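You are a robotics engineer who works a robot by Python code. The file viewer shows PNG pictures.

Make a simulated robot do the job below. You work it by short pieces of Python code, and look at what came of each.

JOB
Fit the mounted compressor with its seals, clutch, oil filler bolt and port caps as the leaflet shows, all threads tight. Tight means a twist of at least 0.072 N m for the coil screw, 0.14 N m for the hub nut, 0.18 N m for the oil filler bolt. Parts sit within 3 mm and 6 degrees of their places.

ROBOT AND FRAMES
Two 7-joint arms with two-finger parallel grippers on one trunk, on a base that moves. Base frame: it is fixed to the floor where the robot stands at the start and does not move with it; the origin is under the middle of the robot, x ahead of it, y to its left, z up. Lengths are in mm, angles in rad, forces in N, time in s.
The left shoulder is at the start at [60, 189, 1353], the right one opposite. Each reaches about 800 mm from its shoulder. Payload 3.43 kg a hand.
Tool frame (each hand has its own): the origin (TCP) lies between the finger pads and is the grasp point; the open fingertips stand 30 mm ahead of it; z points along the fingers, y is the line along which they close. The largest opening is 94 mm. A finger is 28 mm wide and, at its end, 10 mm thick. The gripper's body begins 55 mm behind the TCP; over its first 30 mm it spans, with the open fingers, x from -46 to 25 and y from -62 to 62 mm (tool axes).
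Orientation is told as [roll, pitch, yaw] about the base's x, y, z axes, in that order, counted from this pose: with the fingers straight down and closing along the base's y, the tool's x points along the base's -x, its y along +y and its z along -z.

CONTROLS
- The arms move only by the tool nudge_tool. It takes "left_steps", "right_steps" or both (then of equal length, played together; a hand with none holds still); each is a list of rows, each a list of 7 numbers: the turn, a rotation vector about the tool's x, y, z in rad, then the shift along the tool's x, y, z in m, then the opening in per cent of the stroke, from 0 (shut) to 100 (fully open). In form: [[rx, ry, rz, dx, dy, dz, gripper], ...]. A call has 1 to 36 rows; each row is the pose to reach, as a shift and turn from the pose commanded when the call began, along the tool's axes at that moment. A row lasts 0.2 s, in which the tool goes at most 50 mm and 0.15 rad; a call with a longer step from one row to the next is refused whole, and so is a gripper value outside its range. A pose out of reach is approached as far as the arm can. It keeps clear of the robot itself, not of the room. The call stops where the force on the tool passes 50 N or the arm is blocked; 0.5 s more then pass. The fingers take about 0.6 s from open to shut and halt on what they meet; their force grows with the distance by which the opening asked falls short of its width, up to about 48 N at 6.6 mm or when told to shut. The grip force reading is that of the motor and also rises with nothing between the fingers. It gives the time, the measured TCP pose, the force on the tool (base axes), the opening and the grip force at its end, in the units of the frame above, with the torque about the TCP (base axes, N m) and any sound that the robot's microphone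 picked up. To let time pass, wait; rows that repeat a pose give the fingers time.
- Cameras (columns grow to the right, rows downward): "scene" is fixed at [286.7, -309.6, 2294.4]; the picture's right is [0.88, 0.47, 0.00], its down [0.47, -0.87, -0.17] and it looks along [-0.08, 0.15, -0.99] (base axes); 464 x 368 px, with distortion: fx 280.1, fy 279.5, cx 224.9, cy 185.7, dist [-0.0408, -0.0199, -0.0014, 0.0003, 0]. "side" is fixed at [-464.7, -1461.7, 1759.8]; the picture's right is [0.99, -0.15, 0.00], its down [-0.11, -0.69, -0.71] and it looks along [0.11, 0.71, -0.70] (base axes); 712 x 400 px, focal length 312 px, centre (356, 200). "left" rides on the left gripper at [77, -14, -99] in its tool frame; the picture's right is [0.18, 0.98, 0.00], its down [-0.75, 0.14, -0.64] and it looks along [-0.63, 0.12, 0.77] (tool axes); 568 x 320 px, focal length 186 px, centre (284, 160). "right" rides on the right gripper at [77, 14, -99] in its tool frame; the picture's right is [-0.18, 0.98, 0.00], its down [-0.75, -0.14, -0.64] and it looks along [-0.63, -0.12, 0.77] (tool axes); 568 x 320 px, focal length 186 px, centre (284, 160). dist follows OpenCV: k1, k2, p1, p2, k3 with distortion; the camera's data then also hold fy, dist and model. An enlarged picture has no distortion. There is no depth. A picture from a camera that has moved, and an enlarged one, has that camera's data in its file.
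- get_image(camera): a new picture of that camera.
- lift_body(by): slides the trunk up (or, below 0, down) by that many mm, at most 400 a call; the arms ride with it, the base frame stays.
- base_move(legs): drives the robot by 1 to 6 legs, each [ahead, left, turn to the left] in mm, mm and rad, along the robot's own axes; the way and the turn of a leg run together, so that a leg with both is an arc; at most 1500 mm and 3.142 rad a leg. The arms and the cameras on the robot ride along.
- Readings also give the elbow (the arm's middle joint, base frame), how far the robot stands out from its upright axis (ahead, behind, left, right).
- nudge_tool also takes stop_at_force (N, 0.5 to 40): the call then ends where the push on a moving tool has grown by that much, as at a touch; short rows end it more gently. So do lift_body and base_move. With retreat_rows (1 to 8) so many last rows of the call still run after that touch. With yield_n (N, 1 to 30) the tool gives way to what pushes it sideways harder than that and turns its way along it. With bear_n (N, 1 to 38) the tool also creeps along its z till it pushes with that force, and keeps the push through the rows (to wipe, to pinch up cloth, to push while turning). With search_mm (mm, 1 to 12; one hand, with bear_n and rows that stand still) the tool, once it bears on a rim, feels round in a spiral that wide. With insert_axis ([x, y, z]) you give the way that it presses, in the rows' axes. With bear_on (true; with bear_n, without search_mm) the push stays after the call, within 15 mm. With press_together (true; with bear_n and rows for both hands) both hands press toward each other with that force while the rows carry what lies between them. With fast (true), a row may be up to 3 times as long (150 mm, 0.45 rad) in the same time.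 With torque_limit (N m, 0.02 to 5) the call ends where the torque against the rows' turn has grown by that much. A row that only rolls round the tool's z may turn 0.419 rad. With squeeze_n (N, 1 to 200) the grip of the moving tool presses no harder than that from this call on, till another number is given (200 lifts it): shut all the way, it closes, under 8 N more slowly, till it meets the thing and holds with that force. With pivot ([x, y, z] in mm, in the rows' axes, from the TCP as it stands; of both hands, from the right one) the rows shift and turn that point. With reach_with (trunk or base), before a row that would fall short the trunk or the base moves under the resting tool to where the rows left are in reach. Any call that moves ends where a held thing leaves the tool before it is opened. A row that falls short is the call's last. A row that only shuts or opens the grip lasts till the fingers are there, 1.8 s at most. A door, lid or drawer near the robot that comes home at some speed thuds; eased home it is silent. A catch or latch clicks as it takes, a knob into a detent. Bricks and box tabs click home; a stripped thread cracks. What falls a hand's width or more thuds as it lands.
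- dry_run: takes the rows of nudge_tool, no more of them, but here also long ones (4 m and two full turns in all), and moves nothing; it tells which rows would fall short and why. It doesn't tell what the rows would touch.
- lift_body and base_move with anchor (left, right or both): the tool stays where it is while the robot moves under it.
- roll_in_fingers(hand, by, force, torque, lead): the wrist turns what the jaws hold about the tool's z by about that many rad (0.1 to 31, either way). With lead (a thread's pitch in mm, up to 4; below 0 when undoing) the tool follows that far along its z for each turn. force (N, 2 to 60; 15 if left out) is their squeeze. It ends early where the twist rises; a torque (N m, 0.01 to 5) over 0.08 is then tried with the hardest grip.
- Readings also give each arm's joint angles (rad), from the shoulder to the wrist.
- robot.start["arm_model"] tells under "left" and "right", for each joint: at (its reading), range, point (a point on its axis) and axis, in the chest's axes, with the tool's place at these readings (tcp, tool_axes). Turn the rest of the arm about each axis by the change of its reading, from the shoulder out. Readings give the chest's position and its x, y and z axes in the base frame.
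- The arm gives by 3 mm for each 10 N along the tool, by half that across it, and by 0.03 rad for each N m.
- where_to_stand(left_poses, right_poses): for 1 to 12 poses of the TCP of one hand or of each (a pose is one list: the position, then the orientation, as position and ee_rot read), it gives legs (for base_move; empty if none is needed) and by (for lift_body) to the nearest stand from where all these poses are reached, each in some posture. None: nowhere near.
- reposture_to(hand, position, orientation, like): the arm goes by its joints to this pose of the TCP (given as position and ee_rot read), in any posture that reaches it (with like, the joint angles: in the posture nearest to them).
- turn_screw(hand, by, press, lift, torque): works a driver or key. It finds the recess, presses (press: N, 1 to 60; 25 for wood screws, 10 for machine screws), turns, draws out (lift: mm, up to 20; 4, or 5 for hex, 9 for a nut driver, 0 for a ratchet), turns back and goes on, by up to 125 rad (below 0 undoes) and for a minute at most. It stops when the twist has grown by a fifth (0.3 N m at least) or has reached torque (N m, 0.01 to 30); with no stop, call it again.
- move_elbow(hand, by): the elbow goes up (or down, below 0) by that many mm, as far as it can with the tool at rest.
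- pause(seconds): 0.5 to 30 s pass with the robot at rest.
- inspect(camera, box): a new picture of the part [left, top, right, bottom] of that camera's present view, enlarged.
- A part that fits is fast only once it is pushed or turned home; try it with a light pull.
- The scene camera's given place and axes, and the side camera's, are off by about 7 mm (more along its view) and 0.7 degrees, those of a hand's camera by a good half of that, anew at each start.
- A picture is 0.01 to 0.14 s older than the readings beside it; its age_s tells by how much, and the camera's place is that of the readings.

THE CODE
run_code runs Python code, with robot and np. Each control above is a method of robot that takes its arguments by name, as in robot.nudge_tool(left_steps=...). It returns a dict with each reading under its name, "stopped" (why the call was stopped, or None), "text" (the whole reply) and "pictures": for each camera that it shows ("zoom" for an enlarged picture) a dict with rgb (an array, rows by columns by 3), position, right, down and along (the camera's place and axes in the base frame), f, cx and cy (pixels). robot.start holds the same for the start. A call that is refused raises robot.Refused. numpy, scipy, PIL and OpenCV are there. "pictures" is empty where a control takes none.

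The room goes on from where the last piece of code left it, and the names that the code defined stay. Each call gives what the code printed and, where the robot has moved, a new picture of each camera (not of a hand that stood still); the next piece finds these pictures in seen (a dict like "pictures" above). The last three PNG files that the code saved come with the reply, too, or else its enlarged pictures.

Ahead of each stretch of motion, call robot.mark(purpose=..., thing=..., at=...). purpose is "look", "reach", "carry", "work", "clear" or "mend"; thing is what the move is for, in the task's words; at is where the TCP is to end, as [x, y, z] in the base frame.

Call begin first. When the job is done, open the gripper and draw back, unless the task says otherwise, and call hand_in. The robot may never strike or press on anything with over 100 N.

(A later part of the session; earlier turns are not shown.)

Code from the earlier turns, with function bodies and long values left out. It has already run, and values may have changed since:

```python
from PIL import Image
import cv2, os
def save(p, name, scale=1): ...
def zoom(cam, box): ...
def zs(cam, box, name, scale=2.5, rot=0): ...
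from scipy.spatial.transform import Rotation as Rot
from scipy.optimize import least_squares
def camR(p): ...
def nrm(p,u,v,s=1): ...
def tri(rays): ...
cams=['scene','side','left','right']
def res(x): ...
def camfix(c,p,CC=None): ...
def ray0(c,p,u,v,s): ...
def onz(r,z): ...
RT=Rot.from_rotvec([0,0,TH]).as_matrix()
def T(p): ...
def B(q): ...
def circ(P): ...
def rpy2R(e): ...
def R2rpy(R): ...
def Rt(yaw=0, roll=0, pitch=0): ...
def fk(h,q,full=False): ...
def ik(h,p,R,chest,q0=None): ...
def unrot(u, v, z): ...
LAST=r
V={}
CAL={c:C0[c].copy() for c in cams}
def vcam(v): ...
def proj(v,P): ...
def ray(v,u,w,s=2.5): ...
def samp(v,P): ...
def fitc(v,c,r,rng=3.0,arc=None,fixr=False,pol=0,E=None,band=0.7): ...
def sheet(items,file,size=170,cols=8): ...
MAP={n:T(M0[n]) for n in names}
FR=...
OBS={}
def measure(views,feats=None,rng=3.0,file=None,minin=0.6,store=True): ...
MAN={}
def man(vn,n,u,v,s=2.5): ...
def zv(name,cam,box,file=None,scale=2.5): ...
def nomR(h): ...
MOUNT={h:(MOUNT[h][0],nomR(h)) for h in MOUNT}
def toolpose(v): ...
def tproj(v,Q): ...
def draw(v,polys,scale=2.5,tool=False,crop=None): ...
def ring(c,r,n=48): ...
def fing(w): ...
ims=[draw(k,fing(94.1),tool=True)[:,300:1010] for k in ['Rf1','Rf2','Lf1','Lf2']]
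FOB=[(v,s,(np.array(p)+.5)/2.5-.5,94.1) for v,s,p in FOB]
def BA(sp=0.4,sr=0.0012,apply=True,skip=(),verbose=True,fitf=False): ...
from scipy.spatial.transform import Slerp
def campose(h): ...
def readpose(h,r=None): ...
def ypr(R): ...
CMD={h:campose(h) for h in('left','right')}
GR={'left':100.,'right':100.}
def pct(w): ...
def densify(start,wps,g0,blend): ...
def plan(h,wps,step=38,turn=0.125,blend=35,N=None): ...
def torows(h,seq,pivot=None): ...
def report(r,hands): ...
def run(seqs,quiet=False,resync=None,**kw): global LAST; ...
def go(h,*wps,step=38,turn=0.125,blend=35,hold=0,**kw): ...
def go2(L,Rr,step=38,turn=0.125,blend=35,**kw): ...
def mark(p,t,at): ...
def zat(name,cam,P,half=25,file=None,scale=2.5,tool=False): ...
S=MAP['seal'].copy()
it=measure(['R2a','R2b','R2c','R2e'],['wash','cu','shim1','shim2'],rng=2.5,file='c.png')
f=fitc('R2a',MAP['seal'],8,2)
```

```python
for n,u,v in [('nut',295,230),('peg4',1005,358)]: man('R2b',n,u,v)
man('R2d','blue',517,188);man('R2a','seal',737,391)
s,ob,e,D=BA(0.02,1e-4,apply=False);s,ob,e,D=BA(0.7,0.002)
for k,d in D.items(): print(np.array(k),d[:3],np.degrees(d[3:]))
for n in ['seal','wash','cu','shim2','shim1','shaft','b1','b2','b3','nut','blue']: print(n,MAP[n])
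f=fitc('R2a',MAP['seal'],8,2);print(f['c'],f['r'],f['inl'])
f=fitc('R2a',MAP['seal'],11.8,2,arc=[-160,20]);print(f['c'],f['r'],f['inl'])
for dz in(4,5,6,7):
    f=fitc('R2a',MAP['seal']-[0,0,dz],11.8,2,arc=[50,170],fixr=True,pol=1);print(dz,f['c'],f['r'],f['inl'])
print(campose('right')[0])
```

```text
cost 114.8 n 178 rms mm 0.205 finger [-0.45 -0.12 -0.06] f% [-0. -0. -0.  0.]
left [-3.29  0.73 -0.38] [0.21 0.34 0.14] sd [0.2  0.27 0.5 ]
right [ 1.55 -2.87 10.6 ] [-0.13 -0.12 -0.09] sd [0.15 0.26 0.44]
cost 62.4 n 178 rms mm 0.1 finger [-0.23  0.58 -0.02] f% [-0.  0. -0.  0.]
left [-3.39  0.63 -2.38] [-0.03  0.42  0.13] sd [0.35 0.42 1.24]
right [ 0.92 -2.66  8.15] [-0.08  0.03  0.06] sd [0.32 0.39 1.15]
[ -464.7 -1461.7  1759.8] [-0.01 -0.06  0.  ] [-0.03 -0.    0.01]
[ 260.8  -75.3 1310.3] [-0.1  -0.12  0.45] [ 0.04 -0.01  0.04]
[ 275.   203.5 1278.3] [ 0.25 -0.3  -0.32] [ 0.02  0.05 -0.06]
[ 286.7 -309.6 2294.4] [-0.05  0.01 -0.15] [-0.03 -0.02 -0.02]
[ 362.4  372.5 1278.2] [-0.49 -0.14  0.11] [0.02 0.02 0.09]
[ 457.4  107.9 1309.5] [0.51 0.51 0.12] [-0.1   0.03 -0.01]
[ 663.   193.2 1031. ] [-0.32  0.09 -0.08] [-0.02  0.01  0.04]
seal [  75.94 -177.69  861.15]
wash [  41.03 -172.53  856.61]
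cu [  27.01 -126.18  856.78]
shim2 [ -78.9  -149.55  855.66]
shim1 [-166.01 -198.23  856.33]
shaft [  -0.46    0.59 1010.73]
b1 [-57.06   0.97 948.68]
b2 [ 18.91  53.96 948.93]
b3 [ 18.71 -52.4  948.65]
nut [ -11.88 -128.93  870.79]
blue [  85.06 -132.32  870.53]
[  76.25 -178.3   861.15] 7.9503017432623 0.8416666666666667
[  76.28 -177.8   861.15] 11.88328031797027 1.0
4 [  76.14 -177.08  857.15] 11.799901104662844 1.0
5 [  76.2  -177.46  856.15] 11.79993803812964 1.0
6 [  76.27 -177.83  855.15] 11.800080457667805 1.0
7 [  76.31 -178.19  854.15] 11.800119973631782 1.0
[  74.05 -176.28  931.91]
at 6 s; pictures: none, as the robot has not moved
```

```python
def report(r,hands):
    for h in hands:
        p,R=campose(h);pr,Rr=readpose(h,r)
        print(h,'cam',p,ypr(R),'| -cmd',p-CMD[h][0],'| read-cam',pr-p,'| F',RT.T@np.array(r[h+'_ft_force']),'Tq',np.round(RT.T@np.array(r[h+'_torque']),3).tolist(),'w',r[h+'_grip_width'],'g',r[h+'_grip_force'])
    ex=[l for l in r['text'].split('\n') if not l.startswith(('time','left_','right_','trunk','robot x','stands','chest','at ')) and 'joints allow' not in l]
    if r['stopped'] or ex: print('NOTE',r['stopped'],ex)
def syncp(h): CMD[h]=(campose(h)[0],CMD[h][1])
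def grip(h,w,rows=1,**kw):
    return run({h:[(CMD[h][0],CMD[h][1],pct(w))]*rows},**kw)
syncp('right')
mark('reach','shaft seal',[76.3,-177.8,887.8])
r=go('right',([76.3,-177.8,887.8],Rt(-70),pct(30)),step=25)
zat('t','right',[0,0,30],30,'a.png',2,tool=True)
r=grip('right',0,squeeze_n=15)
zat('R3a','right',[0,0,30],30,'b.png',2,tool=True)
```

```text
right cam [  76.92 -178.85  888.19] [  0.07  -0.   -69.99] | -cmd [ 0.62 -1.05  0.39] | read-cam [-1.19 -0.28 -0.19] | F [-0.39 -0.16 -0.2 ] Tq [-0.028, 0.012, -0.02] w 30.5 g 0.0
right cam [  75.49 -178.69  889.35] [ -0.13   0.06 -69.94] | -cmd [-0.81 -0.89  1.55] | read-cam [ 0.3  -0.8  -1.15] | F [-0.23 -0.55  0.1 ] Tq [0.005, -0.013, 0.02] w 23.1 g 13.4
at 8 s; pictures: scene, right, side, a.png, b.png
```

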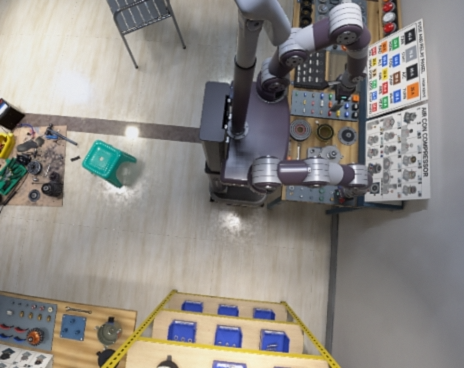

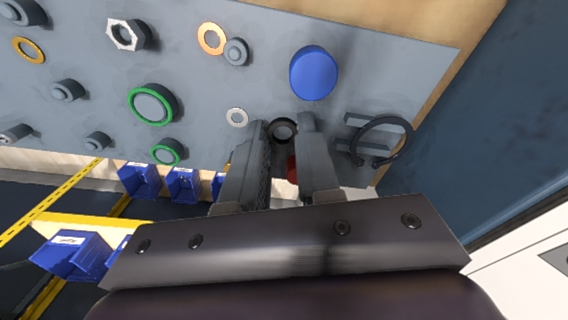

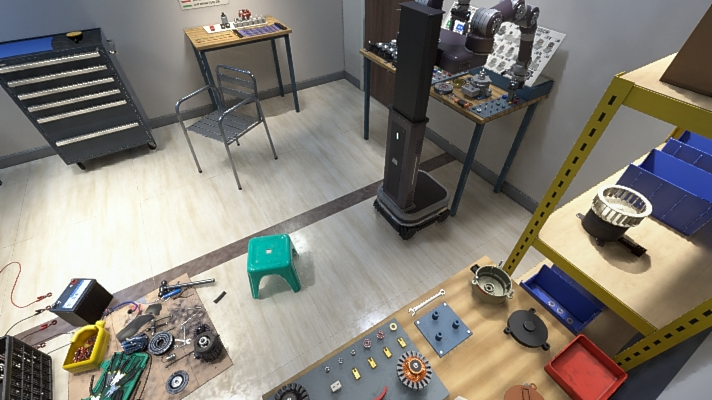

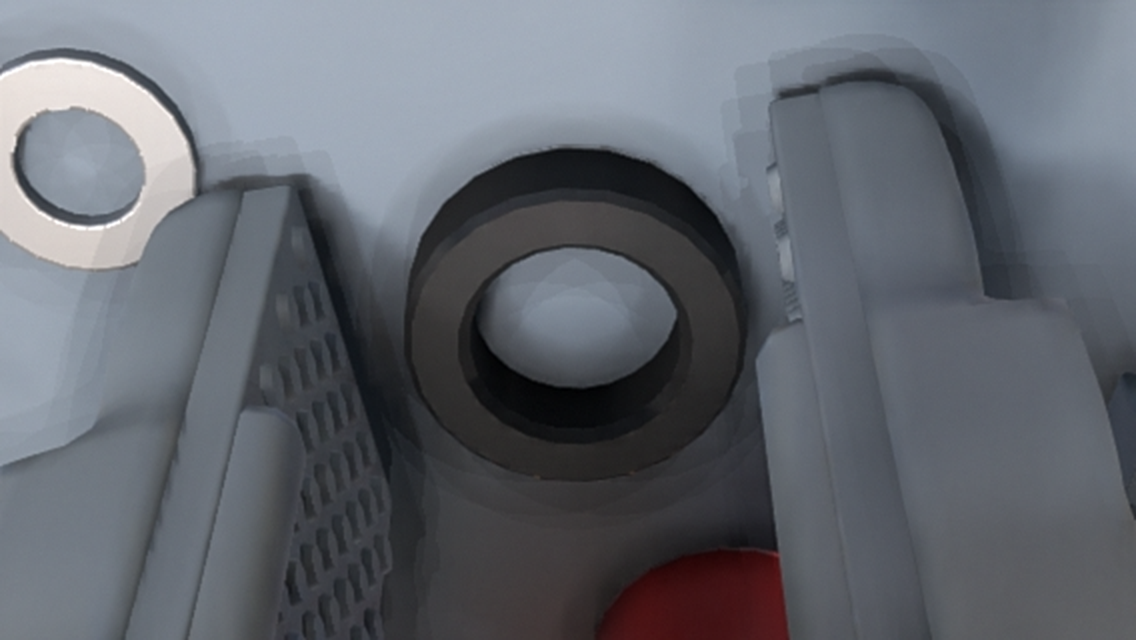

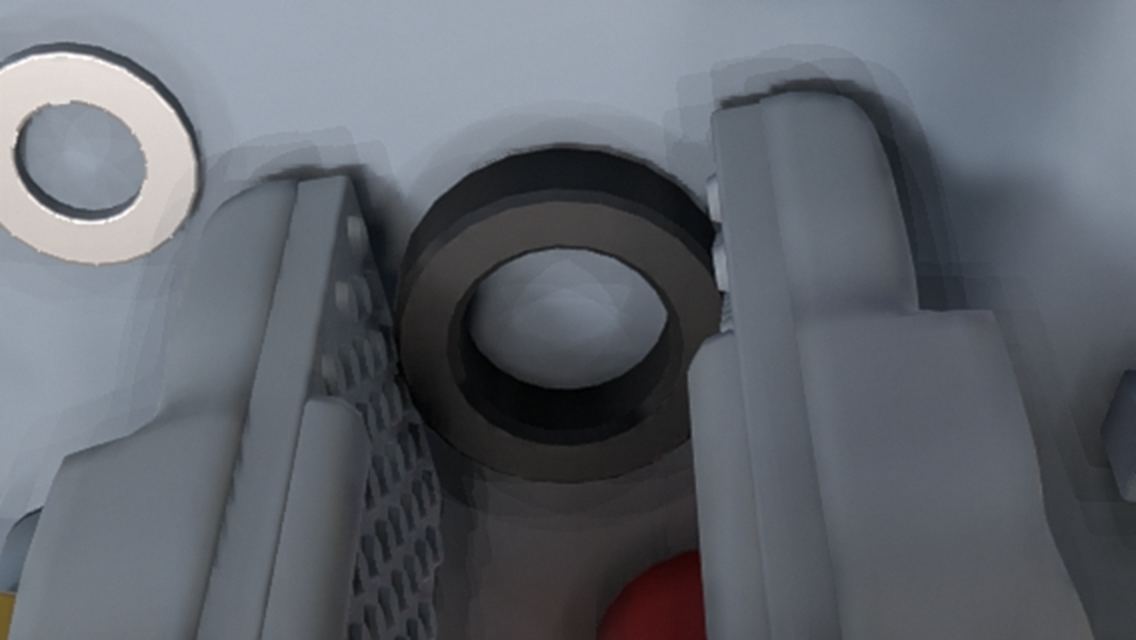

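```python
def meas(h,r=None):
    p,R=campose(h);p2,R2=readpose(h,r)
    return (p+p2)/2,Rot.from_matrix([R,R2]).mean().as_matrix()
def blendpose(h,kp=0.35,kr=0.2):
    p,R=meas(h);p0,R0=CMD[h]
    CMD[h]=(p0+kp*(p-p0),Rot.from_rotvec(kr*Rot.from_matrix(R@R0.T).as_rotvec()).as_matrix()@R0)
def setview(v,pose):
    """give the view the filtered tool pose instead of the noisy reported one"""
    t,Rm=MOUNT[v['cam']];p,R=pose;Rc=RT@R@Rm
    v['position']=B(p+R@t);v['right'],v['down'],v['along']=Rc.T
def zv(name,cam,box,file=None,scale=2.5,pose=None):
    z=dict(zoom(cam,[float(b) for b in box])); z['cam']=cam; z['cx']-=.5; z['cy']-=.5; V[name]=z
    if cam in CMD: setview(z,pose or CMD[cam])
    if file: save(z,file,scale)
    return z
def zat(name,cam,P,half=25,file=None,scale=2,tool=False,pose=None):
    p=dict(robot.get_image(camera=cam)['pictures'][cam]);p['cam']=cam
    if cam in CMD: setview(p,pose or CMD[cam])
    u,v=tproj(p,P) if tool else proj(p,P);H,W=p['rgb'].shape[:2];hw=half*W/H
    u=np.clip(u,hw,W-hw);v=np.clip(v,half,H-half)
    return zv(name,cam,[u-hw,v-half,u+hw,v+half],file,scale,pose)
def report(r,hands):
    for h in hands:
        p,R=meas(h,r)
        print(h,'at',p,ypr(R),'| -cmd',p-CMD[h][0],'| F',RT.T@np.array(r[h+'_ft_force']),'Tq',np.round(RT.T@np.array(r[h+'_torque']),3).tolist(),'w',r[h+'_grip_width'],'g',r[h+'_grip_force'])
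    ex=[l for l in r['text'].split('\n') if not l.startswith(('time','left_','right_','trunk','robot x','stands','chest','at ')) and 'joints allow' not in l]
    if r['stopped'] or ex: print('NOTE',r['stopped'],ex)
def run(seqs,quiet=False,resync=None,**kw):
    global LAST
    r=robot.nudge_tool(**{h+'_steps':torows(h,s,kw.get('pivot')) for h,s in seqs.items()},**kw);LAST=r
    for h,s in seqs.items(): CMD[h]=(s[-1][0].copy(),s[-1][1].copy());GR[h]=s[-1][2]
    if not quiet or r['stopped']: report(r,seqs)
    if resync or (resync is None and (r['stopped'] or 'bear_n' in kw or 'yield_n' in kw)):
        for h in seqs: CMD[h]=meas(h)
    return r
def intool(h,P): return (np.asarray(P)-CMD[h][0])@CMD[h][1]
CMD['right']=(CMD['right'][0]+[-0.3,-1.0,0.5],CMD['right'][1])
zat('R3a','right',[0,0,30],30,tool=True);zv('R3b','right',[110,10,260,130])
it=measure(['R3a','R3b'],['wash','cu'],rng=2.5)
for n in('wash','cu'):
    f=fitc('R3b',MAP[n],FR[n][0],2);print(n,f['c']-MAP[n],f['r'])
f=fitc('R3a',MAP['seal'],7.95,2);HELD=intool('right',f['c']);print(f['c'],f['r'],f['inl'],HELD)
A=MAP['shaft'][:2]
Rp=Rt(-45);off=Rp@np.r_[HELD[:2],0]
mark('carry','shaft seal',[A[0],A[1],1030])
p=CMD['right'][0]
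r=go('right',([p[0]-5,p[1]+5,990],Rt(-65)),([A[0]+15,A[1]-60,1075],Rt(-50)),([A[0]-off[0],A[1]-off[1],1068],Rp),([A[0]-off[0],A[1]-off[1],1032],Rp),blend=30)
blendpose('right',0.5)
zat('R4a','right',[0,0,35],36,'a.png',2.5,tool=True);zv('R4b','right',[170,10,400,200],'b.png',2.5)
```

```text
wash [ 0.49 -0.29  0.  ] 7.820679336231412
cu [ 0.52 -0.22  0.  ] 7.719612119603761
[  75.83 -179.62  861.15] 8.098804211450414 0.825 [-0.71 -0.44 27.15]
right at [  -2.52    1.03 1031.96] [  0.28  -0.13 -44.92] | -cmd [-1.87 -0.38 -0.04] | F [ 0.21 -0.52  0.8 ] Tq [-0.026, -0.011, -0.01] w 23.1 g 14.0
at 11 s; pictures: scene, right, side, a.png, b.png
```

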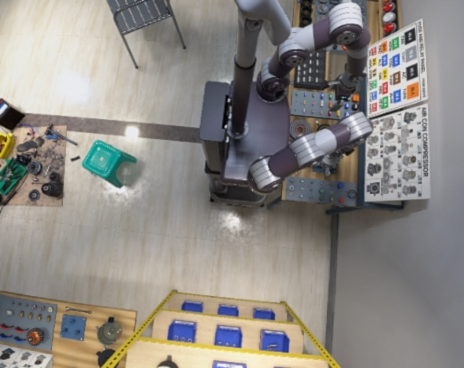

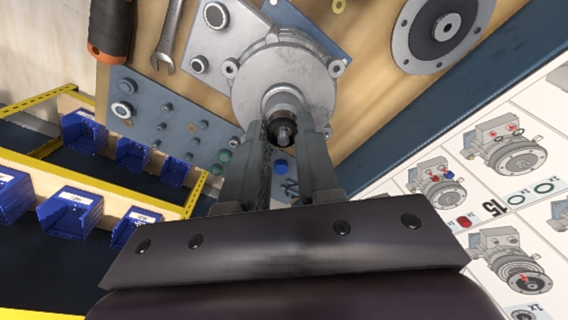

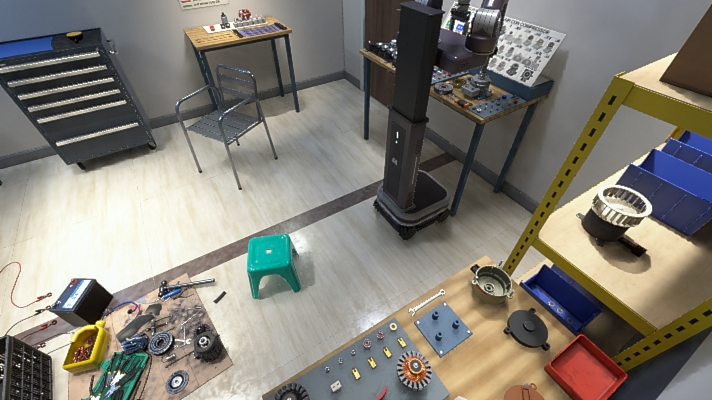

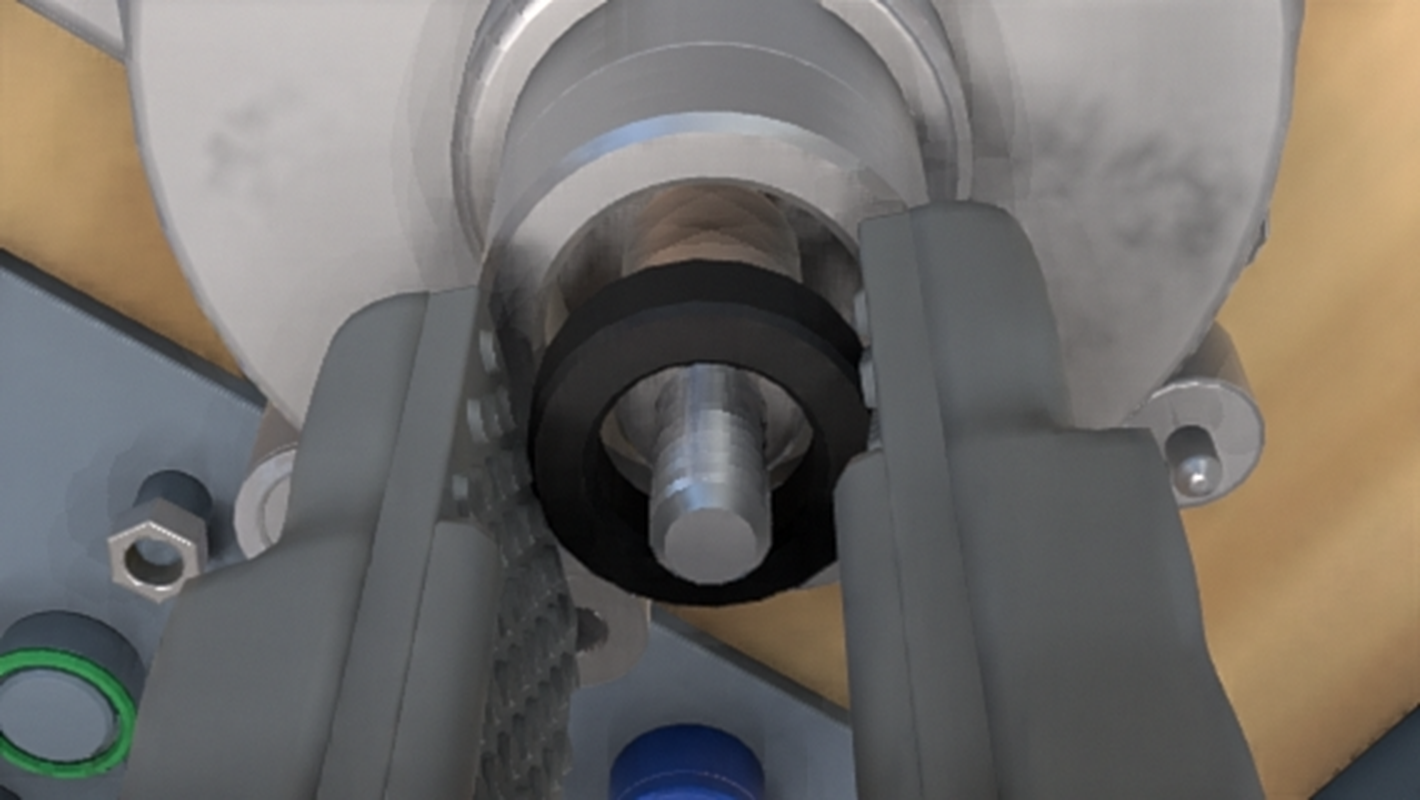

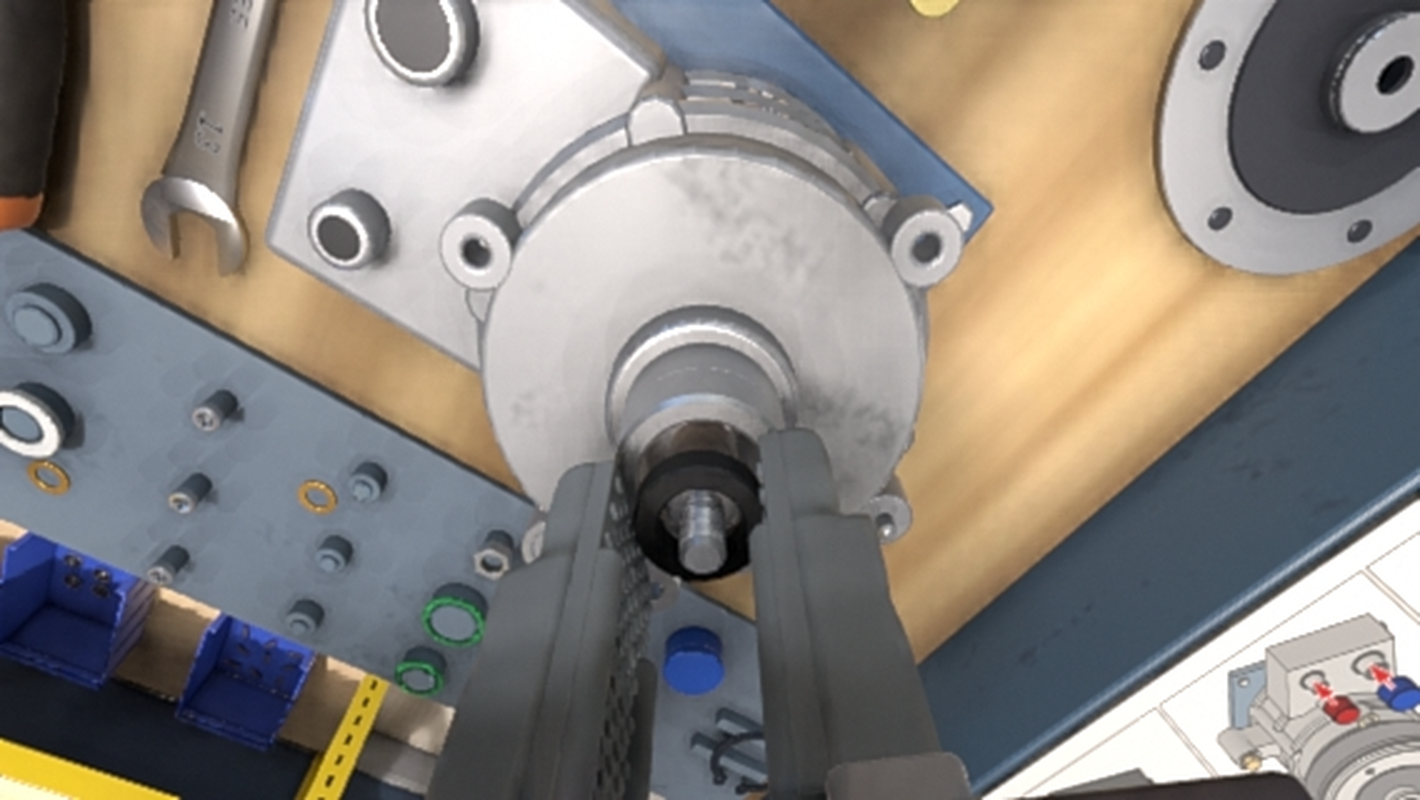

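```python
it=measure(['R4b'],['b1','b2','pS','pD','shim1','shim2','hub'],rng=2.5)
man('R4a','shaft',710,546);man('R4a','pin',1196,482);man('R4a','nut',156,558)
for n,u,v in [('s1',207,416),('s2',183,498),('s3',161,573),('peg0',36,326),('oS',454,621),('oD',418,676)]: man('R4b',n,u,v)
s,ob,e,D=BA(0.6,0.0015)
print(D[tuple(V['R4a']['position'])])
for n in ['shaft','b1','b2','b3','pin','pS','pD','oil','felt']: print(n,MAP[n])
print('bolt circle',circ([MAP[n] for n in('b1','b2','b3','pin')]))
print('shaft in view',onz(ray('R4a',710,546),MAP['shaft'][2]))
for z in (984,985,986,987):
    f=fitc('R4a',[*MAP['shaft'][:2],z],12.8,1.5,arc=[60,200],pol=1);g=fitc('R4a',[*MAP['shaft'][:2],z],16.5,1.5,arc=[70,190],pol=-1);print(z,f['c'],f['r'],f['inl'],g['c'],g['r'])
zat('L2a','left',[0,0,1000],22,'a.png',2)
im=draw('L1a',[ring([*MAP['shaft'][:2],z],12.2) for z in (986,976)],scale=5)[900:1500,950:1550]
Image.fromarray(im).save('b.png')
```

```text
cost 73.5 n 195 rms mm 0.11 finger [-0.2   0.65 -0.02] f% [-0.  0. -0.  0.]
left [-3.45  0.6  -2.58] [-0.05  0.44  0.13] sd [0.3  0.37 1.05]
right [ 0.94 -2.79  7.92] [-0.15  0.02  0.06] sd [0.26 0.34 0.96]
[ 0.38 -0.52  0.13 -0.    0.    0.  ]
shaft [  -0.26    0.2  1011.39]
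b1 [-57.01   0.8  948.97]
b2 [ 18.92  53.84 949.25]
b3 [ 18.75 -52.53 949.  ]
pin [ 55.91   0.33 955.52]
pS [-86.44  23.9  924.4 ]
pD [-86.55 -23.13 924.32]
oil [ -0.67 -82.38 908.83]
felt [-170.93 -168.72  868.95]
bolt circle (array([-0.53,  0.68]), np.float64(113.0610742218069))
shaft in view [  -0.12   -0.72 1011.39]
984 [  0.18  -1.17 984.  ] 13.534386532830917 0.8043478260869565 [ -0.31  -0.49 984.  ] 17.574827914189157
985 [ -0.2   -0.66 985.  ] 13.36642828395999 0.8043478260869565 [ -0.61  -0.04 985.  ] 17.467814251146706
986 [ -0.54  -0.17 986.  ] 13.241316161492762 0.8043478260869565 [ -0.88   0.35 986.  ] 17.423973665649655
987 [ -0.84   0.28 987.  ] 13.169615587846152 0.8043478260869565 [ -1.27   0.9  987.  ] 17.182044566411875
at 11 s; pictures: a.png, b.png
```

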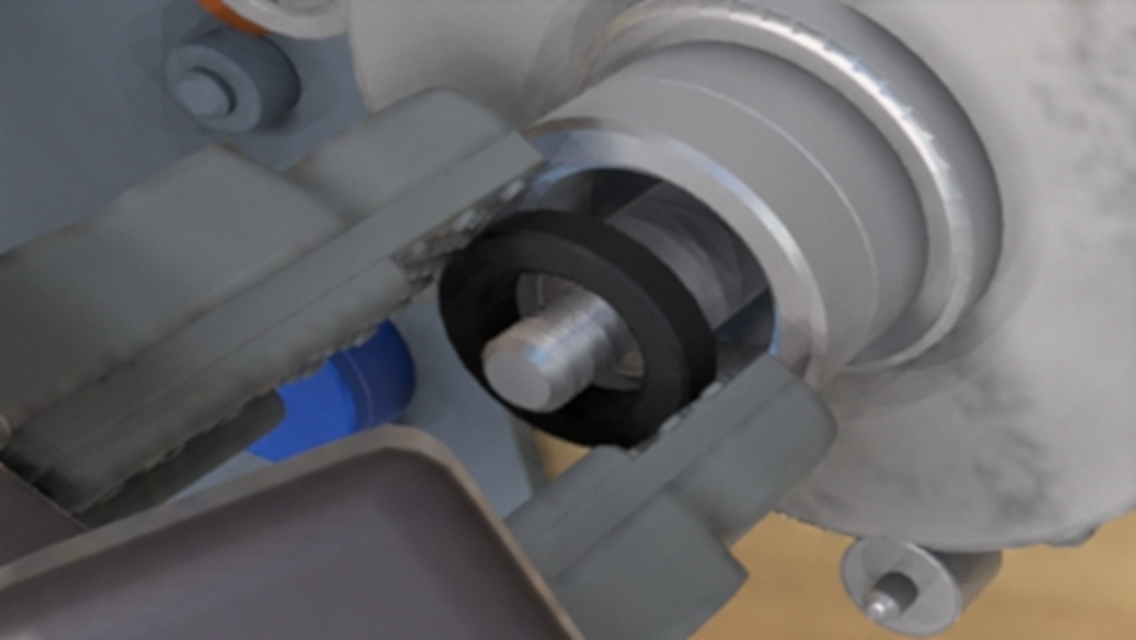

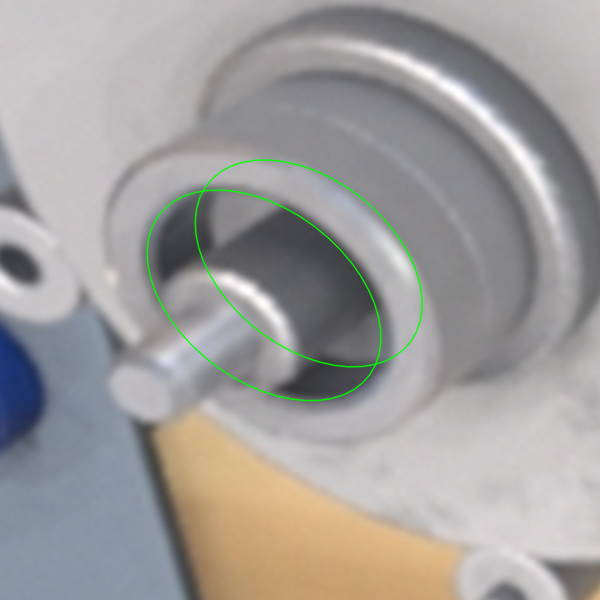

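```python
def tric(views,c,r,rng=2,**kw):
    rays=[];its=[]
    for v in views:
        f=fitc(v,c,r,rng,**kw);o=vcam(v)[0];rays.append((o,f['c']-o));its.append((f"{v} {f['r']:.2f} {f['inl']:.2f}",f['vis']))
    P=tri(rays);return P,[np.linalg.norm(np.cross(P-o,d/np.linalg.norm(d))).round(2) for o,d in rays],its
sh=tri([ray('R4a',710,546),ray('L2a',516,377,2)]);print('shaft',sh)
c=CMD['right'][0]+CMD['right'][1]@HELD;print('pred',c)
P,e,its=tric(['R4a','L2a'],c,8.05,1.5,pol=0);print(P,e)
# outer silhouette of the seal: far half, top rim
f1=fitc('R4a',c,11.8,1.5,arc=[230,400],fixr=True);f2=fitc('L2a',c,11.8,1.5,arc=[-130,10],fixr=True)
print(f1['c'],f2['c'],tri([(vcam('R4a')[0],f1['c']-vcam('R4a')[0]),(vcam('L2a')[0],f2['c']-vcam('L2a')[0])]))
sheet(its+[('',f1['vis']),('',f2['vis'])],'a.png',300)
```

```text
shaft [  -2.26    3.76 1017.62]
pred [  -1.36    0.41 1004.83]
[  -1.91    0.02 1005.8 ] [np.float64(0.91), np.float64(0.91)]
[  -1.54    0.75 1004.83] [   0.19    2.15 1004.83] [  -2.92    4.43 1009.92]
at 11 s; pictures: a.png
```

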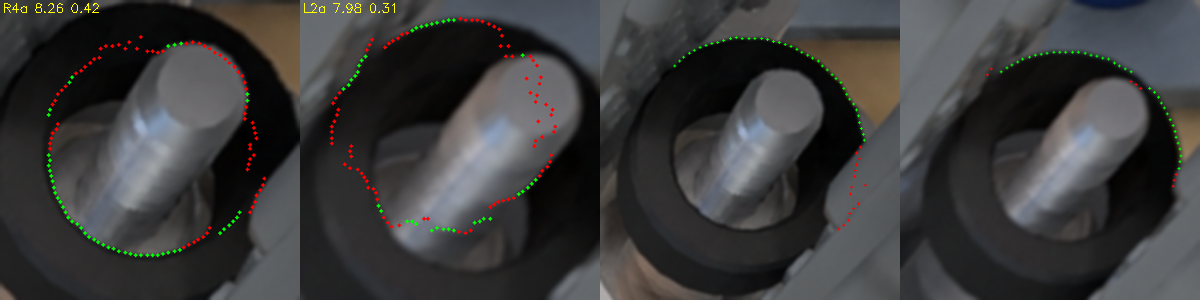

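```python
def applyD(h,vn,D):
    d=D[tuple(V[vn]['position'])];v=V[vn];Rc=RT.T@camR(v);t,Rm=MOUNT[h]
    o=T(v['position'])+Rc@d[:3];Rn=Rc@Rot.from_rotvec(d[3:]).as_matrix()@Rm.T
    new=(o-Rn@t,Rn);print('pose fix',new[0]-CMD[h][0]);CMD[h]=new
applyD('right','R4a',D)
AX=np.array([-0.4,0.45])
def over(h,xy,z,R=None,held=None):
    R=CMD[h][1] if R is None else R;held=HELD if held is None else held
    return np.r_[np.asarray(xy)[:2]-(R@held)[:2],z]
print(CMD['right'][0]+CMD['right'][1]@HELD)
mark('carry','shaft seal',over('right',AX,1016))
r=go('right',(over('right',AX,1029),),(over('right',AX,1016.3),),step=2.5,blend=1,stop_at_force=5)
zat('t','right',[0,0,35],30,'a.png',2,tool=True)
```

```text
pose fix [ 0.16  0.48 -0.43]
[  -1.19    0.9  1004.4 ]
right at [  -1.92    2.06 1025.12] [  0.23  -0.15 -44.92] | -cmd [-1.28  0.82  8.82] | F [ 0.13  0.05 -0.4 ] Tq [-0.017, -0.015, -0.02] w 22.8 g 13.7
NOTE stopped in row 5 (right hand): the force on the tool changed by as much as was asked; the commanded pose now lies on the row's line, as far along as the tool got ["stopped in row 5 (right hand): the force on the tool changed by as much as was asked; the commanded pose now lies on the row's line, as far along as the tool got"]
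at 12 s; pictures: scene, right, side, a.png
```

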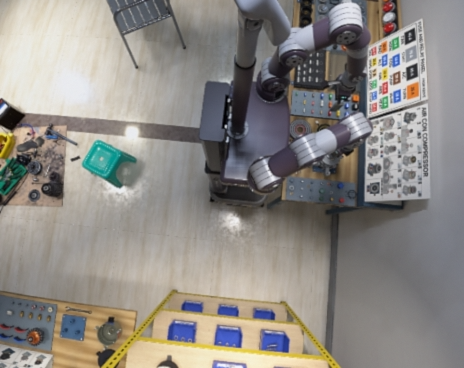

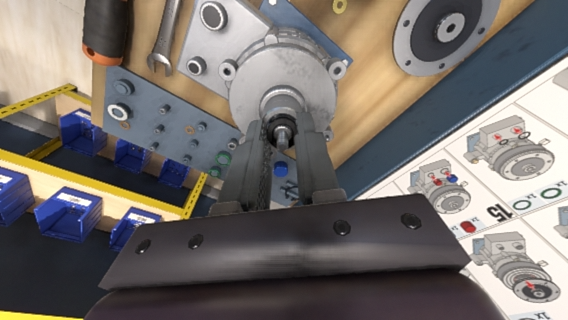

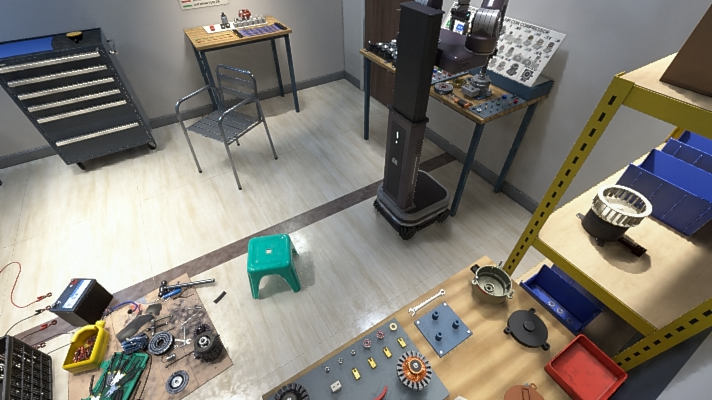

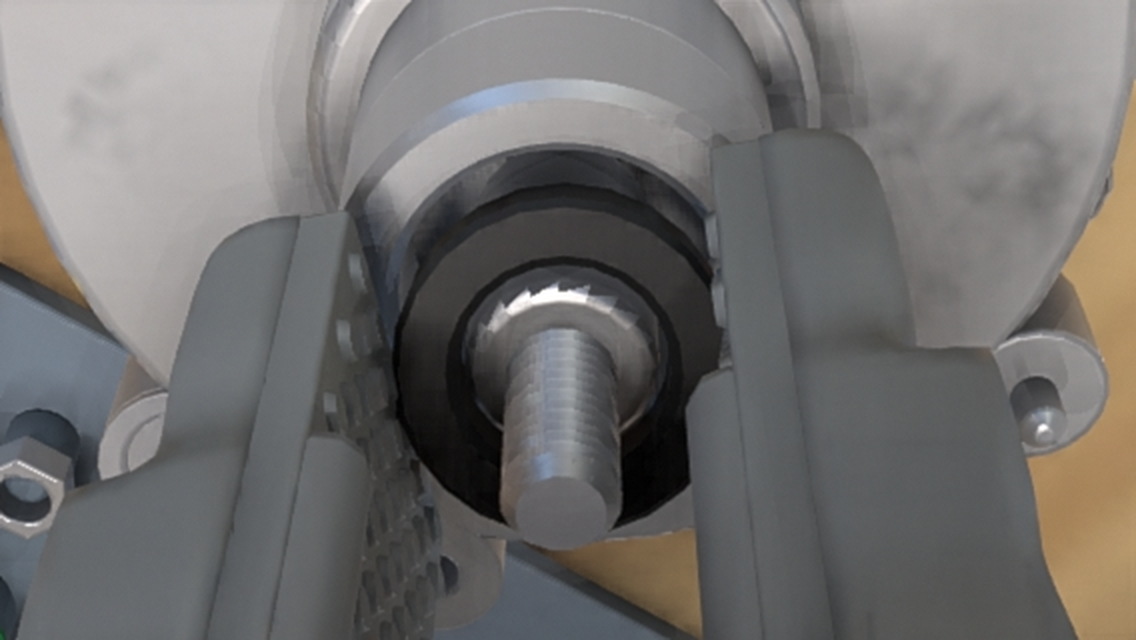

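```python
def resect(h,obs,sp=1.0,sr=0.0012,apply=True):
    """obs: (view, 3D point, pixel, sigma px); refines CMD[h] from views taken at this stop"""
    p0,R0=CMD[h]
    def pose(x): return p0+x[:3],Rot.from_rotvec(x[3:]).as_matrix()@R0
    def f(x):
        out=[]
        for vn,P,uv,sg in obs:
            v=dict(V[vn]);setview(v,pose(x));out+=list((proj(v,P)-uv)/sg)
        return np.r_[out,x[:3]/sp,x[3:]/sr]
    s=least_squares(f,np.zeros(6),loss='soft_l1',x_scale=[1,1,1,.005,.005,.005],diff_step=None)
    print('resect',s.x[:3],np.degrees(s.x[3:]),'n',len(obs),'res',np.abs(s.fun[:-6]).max().round(1),'->',pose(s.x)[0])
    if apply:
        CMD[h]=pose(s.x)
        for vn in {o[0] for o in obs}: setview(V[vn],CMD[h])
    return pose(s.x)
def locate(h,feats,rng=2.5,half=22,extra=(),apply=True,file=None,sp=1.0):
    obs=list(extra);its=[]
    p=dict(robot.get_image(camera=h)['pictures'][h]);p['cam']=h;setview(p,CMD[h])
    for n in feats:
        u,v=proj(p,MAP[n])
        if not(8<u<560 and 6<v<200): continue
        zat('_'+n,h,MAP[n],max(half,27));f=fitc('_'+n,MAP[n],FR[n][0],rng,pol=FR[n][1])
        if f is None or f['inl']<0.6 or abs(f['r']-FR[n][0])>0.35: continue
        obs.append(('_'+n,MAP[n],proj('_'+n,f['c']),0.7));its.append((n,f['vis']))
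    if file and its: sheet(its,file,130)
    print([o[0] for o in obs],end=' ')
    if not obs: return None
    return resect(h,obs,apply=apply,sp=sp)
V['R5']=V['t']
FR['shaft']=(3.0,0)
locate('right',['b1','b2','pS','pD','shim2','hub'],file='b.png');setview(V['R5'],CMD['right'])
print('shaft top',onz(ray('R5',561,511,2),1011.4))
def cpts(c,r,tilt,h='right'):
    R=CMD[h][1]@Rot.from_rotvec([0,tilt,0]).as_matrix();return ring([0,0,0],r)@R.T+c,R[:,2]
pts=[(563,208),(440,268),(403,370),(470,497),(690,275),(640,508)];inn=[(560,257),(447,355),(680,345),(650,430),(480,430)]
def f(x):
    c=CMD['right'][0]+CMD['right'][1]@np.array([x[0],-0.1,x[1]]);R=CMD['right'][1]@Rot.from_rotvec([0,x[2],0]).as_matrix();n=R[:,2];out=[]
    for pp,rr in((pts,11.5),(inn,8.05)):
        for u,v in pp:
            o,d=ray('R5',u,v,2);q=o+d*((c-o)@n)/(d@n);out.append(np.linalg.norm(q-c)-rr)
    return np.r_[out,(x[1]-27)/10]
s=least_squares(f,[0,27,-0.3]);print(s.x[:2],np.degrees(s.x[2]),s.fun)
print('axis in tool',intool('right',[*AX,996]))
for z in (994,995,996,997):
    f=fitc('R5',[*AX,z],5.7,1.5,arc=[60,210]);print(z,f['c'],f['r'])
```

```text
['_b1', '_b2', '_pS', '_pD', '_shim2', '_hub'] resect [ 0.63 -0.39  0.18] [ 0.06 -0.03 -0.13] n 6 res 0.7 -> [  -1.29    1.67 1025.31]
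shaft top [  -0.51    0.01 1011.4 ]
[ 0.25 27.72] -13.695636752827195 [-0.01 -0.28 -0.09  0.38 -0.46  0.13  0.07  0.28  0.19 -0.65 -0.49  0.07]
axis in tool [-1.43 -0.38 29.31]
994 [ -0.73   0.02 994.  ] 6.26022728433244
995 [ -1.14   0.6  995.  ] 6.167497887788659
996 [ -1.43   1.06 996.  ] 6.143402842686096
997 [ -1.73   1.57 997.  ] 6.134633188123925
at 12 s; pictures: b.png
```

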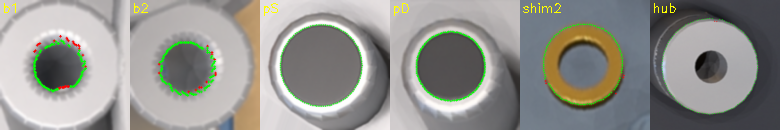

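```python
p,R=CMD['right'];tgt=p+R@np.array([-1.2,-0.3,0]);print(tgt)
r=go('right',(tgt+[0,0,0.3],),hold=1)
locate('right',['b1','b2','pS','pD','shim2','hub'])
zat('t','right',[0,0,35],30,'a.png',1.5,tool=True)
```

```text
[  -0.66    0.61 1025.31]
right at [  -0.15    0.89 1025.5 ] [  0.31  -0.05 -44.97] | -cmd [ 0.5   0.28 -0.1 ] | F [-0.26  1.96 -1.  ] Tq [0.057, 0.084, 0.02] w 22.8 g 12.9
['_b1', '_b2', '_pS', '_pD', '_shim2', '_hub'] resect [-0.23 -0.03  0.17] [ 0.1  -0.02  0.  ] n 6 res 1.6 -> [  -0.88    0.58 1025.78]
at 14 s; pictures: scene, side, a.png
```

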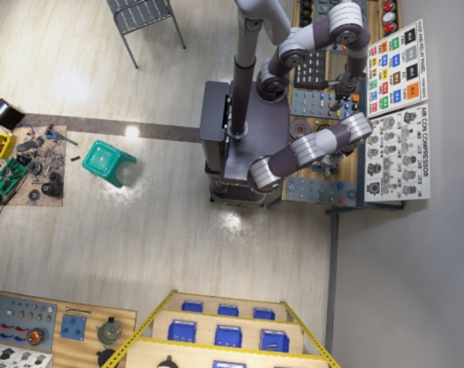

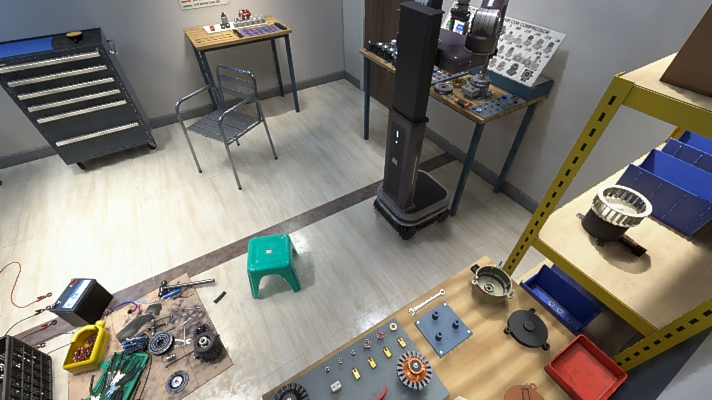

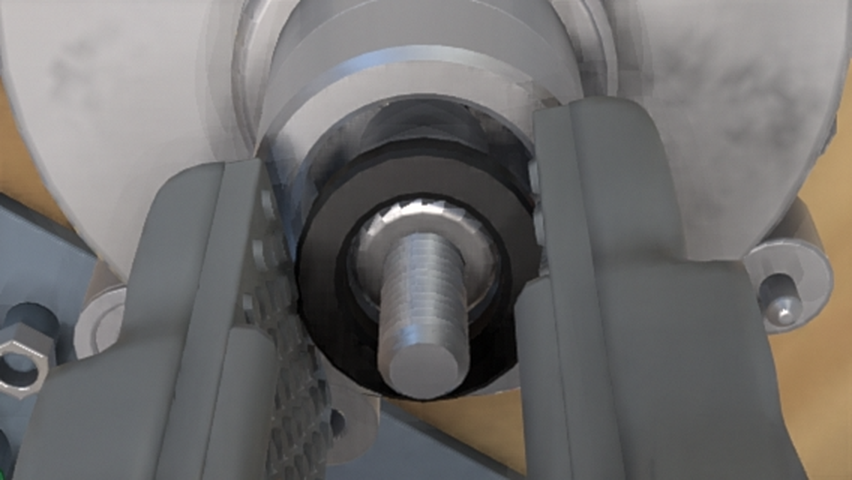

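```python
CMD['right']=(np.array([-0.66,0.61,1025.7]),CMD['right'][1])
r=go('right',([-0.85,0.95,1024.5],),([-0.7,0.8,1016.3],),step=2,blend=0.5,stop_at_force=5)
locate('right',['b1','b2','pS','pD','shim2','hub'])
zat('t','right',[0,0,35],30,'a.png',1.5,tool=True)
```

```text
right at [  -0.49    0.63 1020.79] [  0.24  -0.03 -44.98] | -cmd [ 0.21 -0.17  4.49] | F [ 0.61  0.93 -0.1 ] Tq [0.056, 0.03, 0.02] w 22.9 g 13.7
NOTE stopped in row 6 (right hand): the force on the tool changed by as much as was asked; the commanded pose now lies on the row's line, as far along as the tool got ["stopped in row 6 (right hand): the force on the tool changed by as much as was asked; the commanded pose now lies on the row's line, as far along as the tool got"]
['_b1', '_b2', '_pS', '_pD', '_shim2', '_hub'] resect [-0.07 -0.3   0.58] [ 0.06 -0.03 -0.08] n 6 res 0.7 -> [  -0.56    0.33 1021.38]
at 15 s; pictures: scene, right, side, a.png
```

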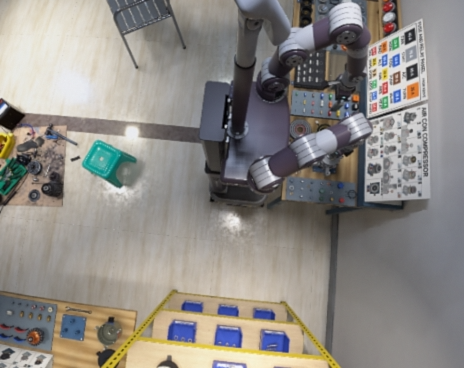

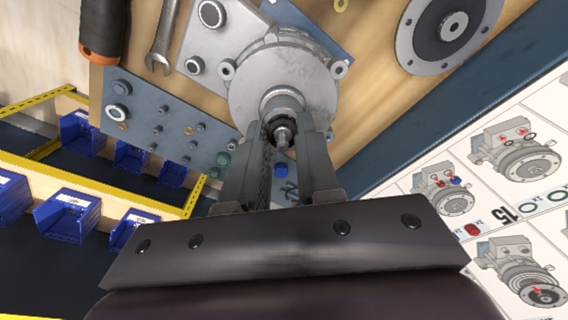

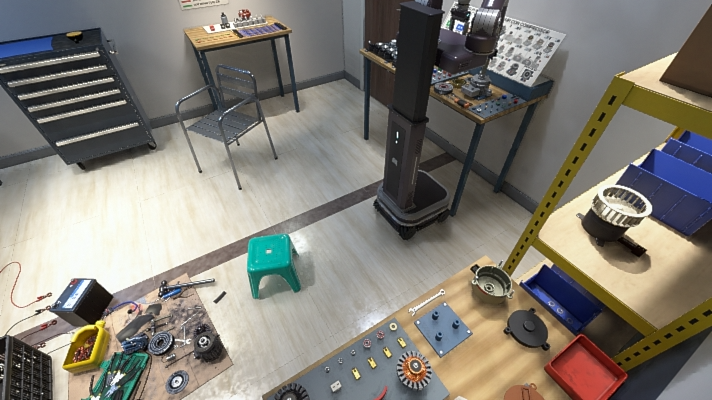

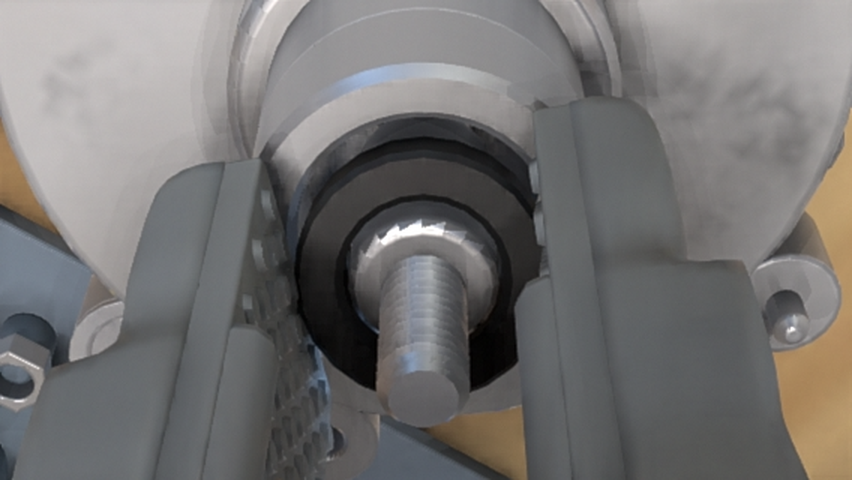

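```python
mark('carry','shaft seal',CMD['right'][0])
r=grip('right',28,rows=2)
zat('R6','right',[0,0,38],30,'a.png',2,tool=True)
zat('L6','left',[0,0,990],27,'b.png',1.5)
```

```text
right at [  -0.36    0.36 1021.  ] [  0.21  -0.03 -44.98] | -cmd [ 0.2   0.03 -0.38] | F [ 0.16 -0.39 -0.3 ] Tq [0.021, 0.024, 0.0] w 28.1 g 0.0
at 16 s; pictures: scene, right, side, a.png, b.png
```

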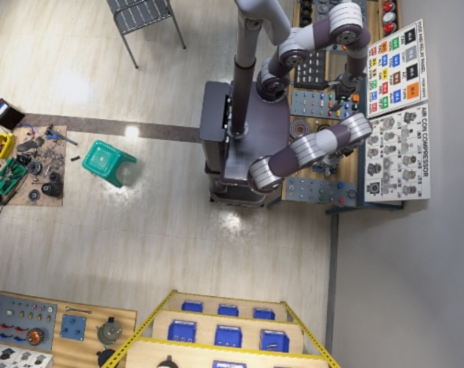

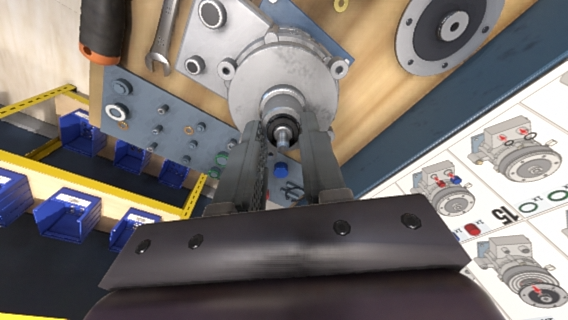

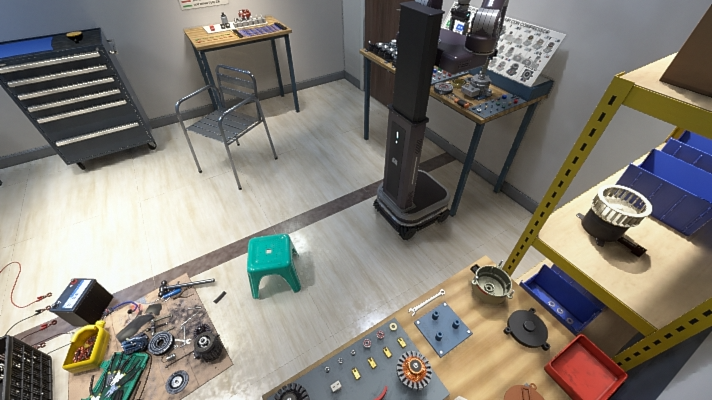

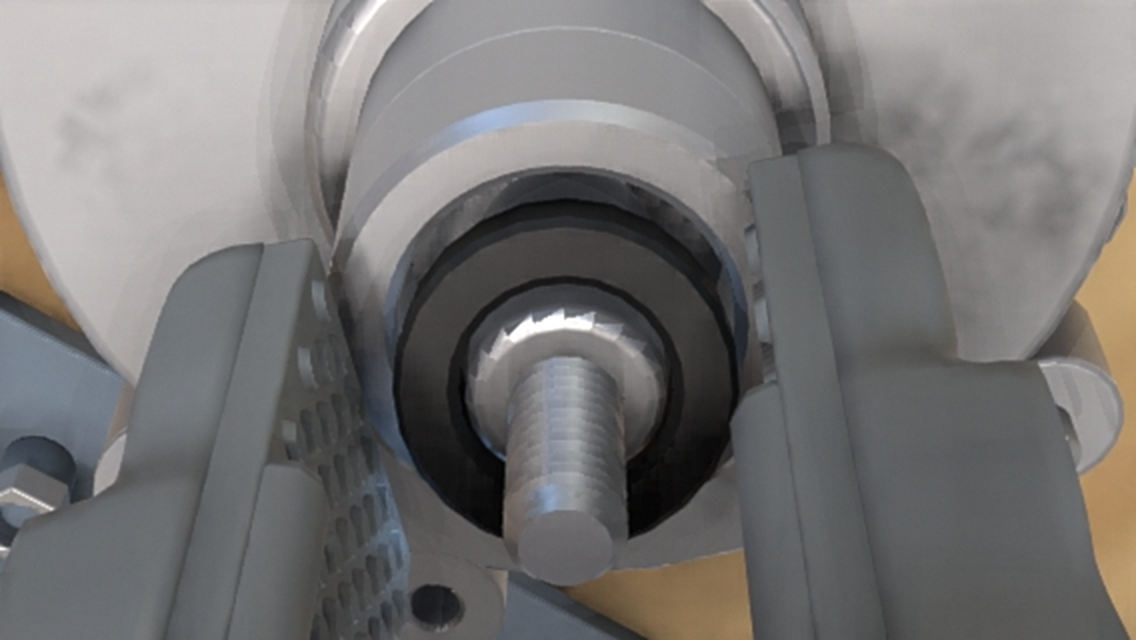

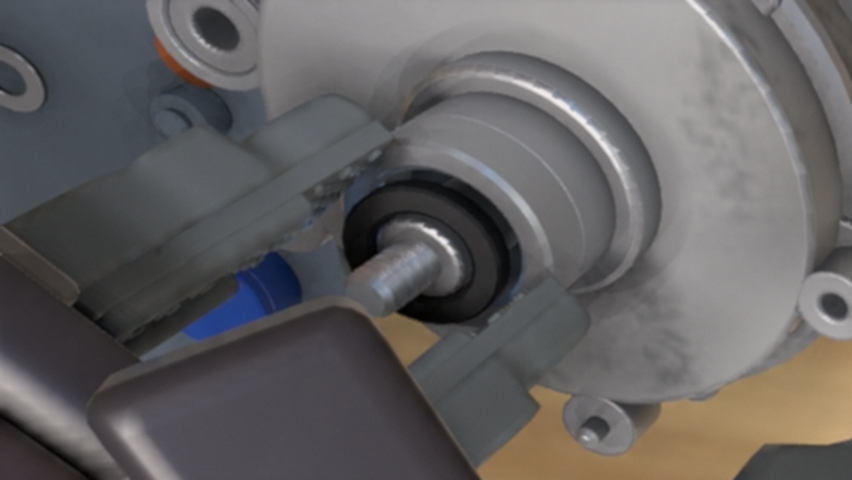

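```python
mark('work','shaft seal',[*AX,1016])
r=go('right',([*AX,1029.5],),step=10,quiet=True)
r=grip('right',15.8,rows=2)
r=go('right',([*AX,1014],),step=2,stop_at_force=14)
zat('t','right',[0,0,35],30,'a.png',1.5,tool=True)
```

```text
right at [   0.23   -1.06 1029.85] [  0.01   0.03 -45.07] | -cmd [ 0.63 -1.51  0.35] | F [-0.09  0.04 -0.3 ] Tq [0.032, -0.003, -0.01] w 16.2 g 0.1
right at [   0.41    1.02 1017.39] [ -0.01   0.01 -45.04] | -cmd [0.81 0.57 3.39] | F [-1.46 -0.36  8.  ] Tq [-0.008, 0.058, -0.03] w 16.2 g 0.3
at 20 s; pictures: scene, right, side, a.png
```

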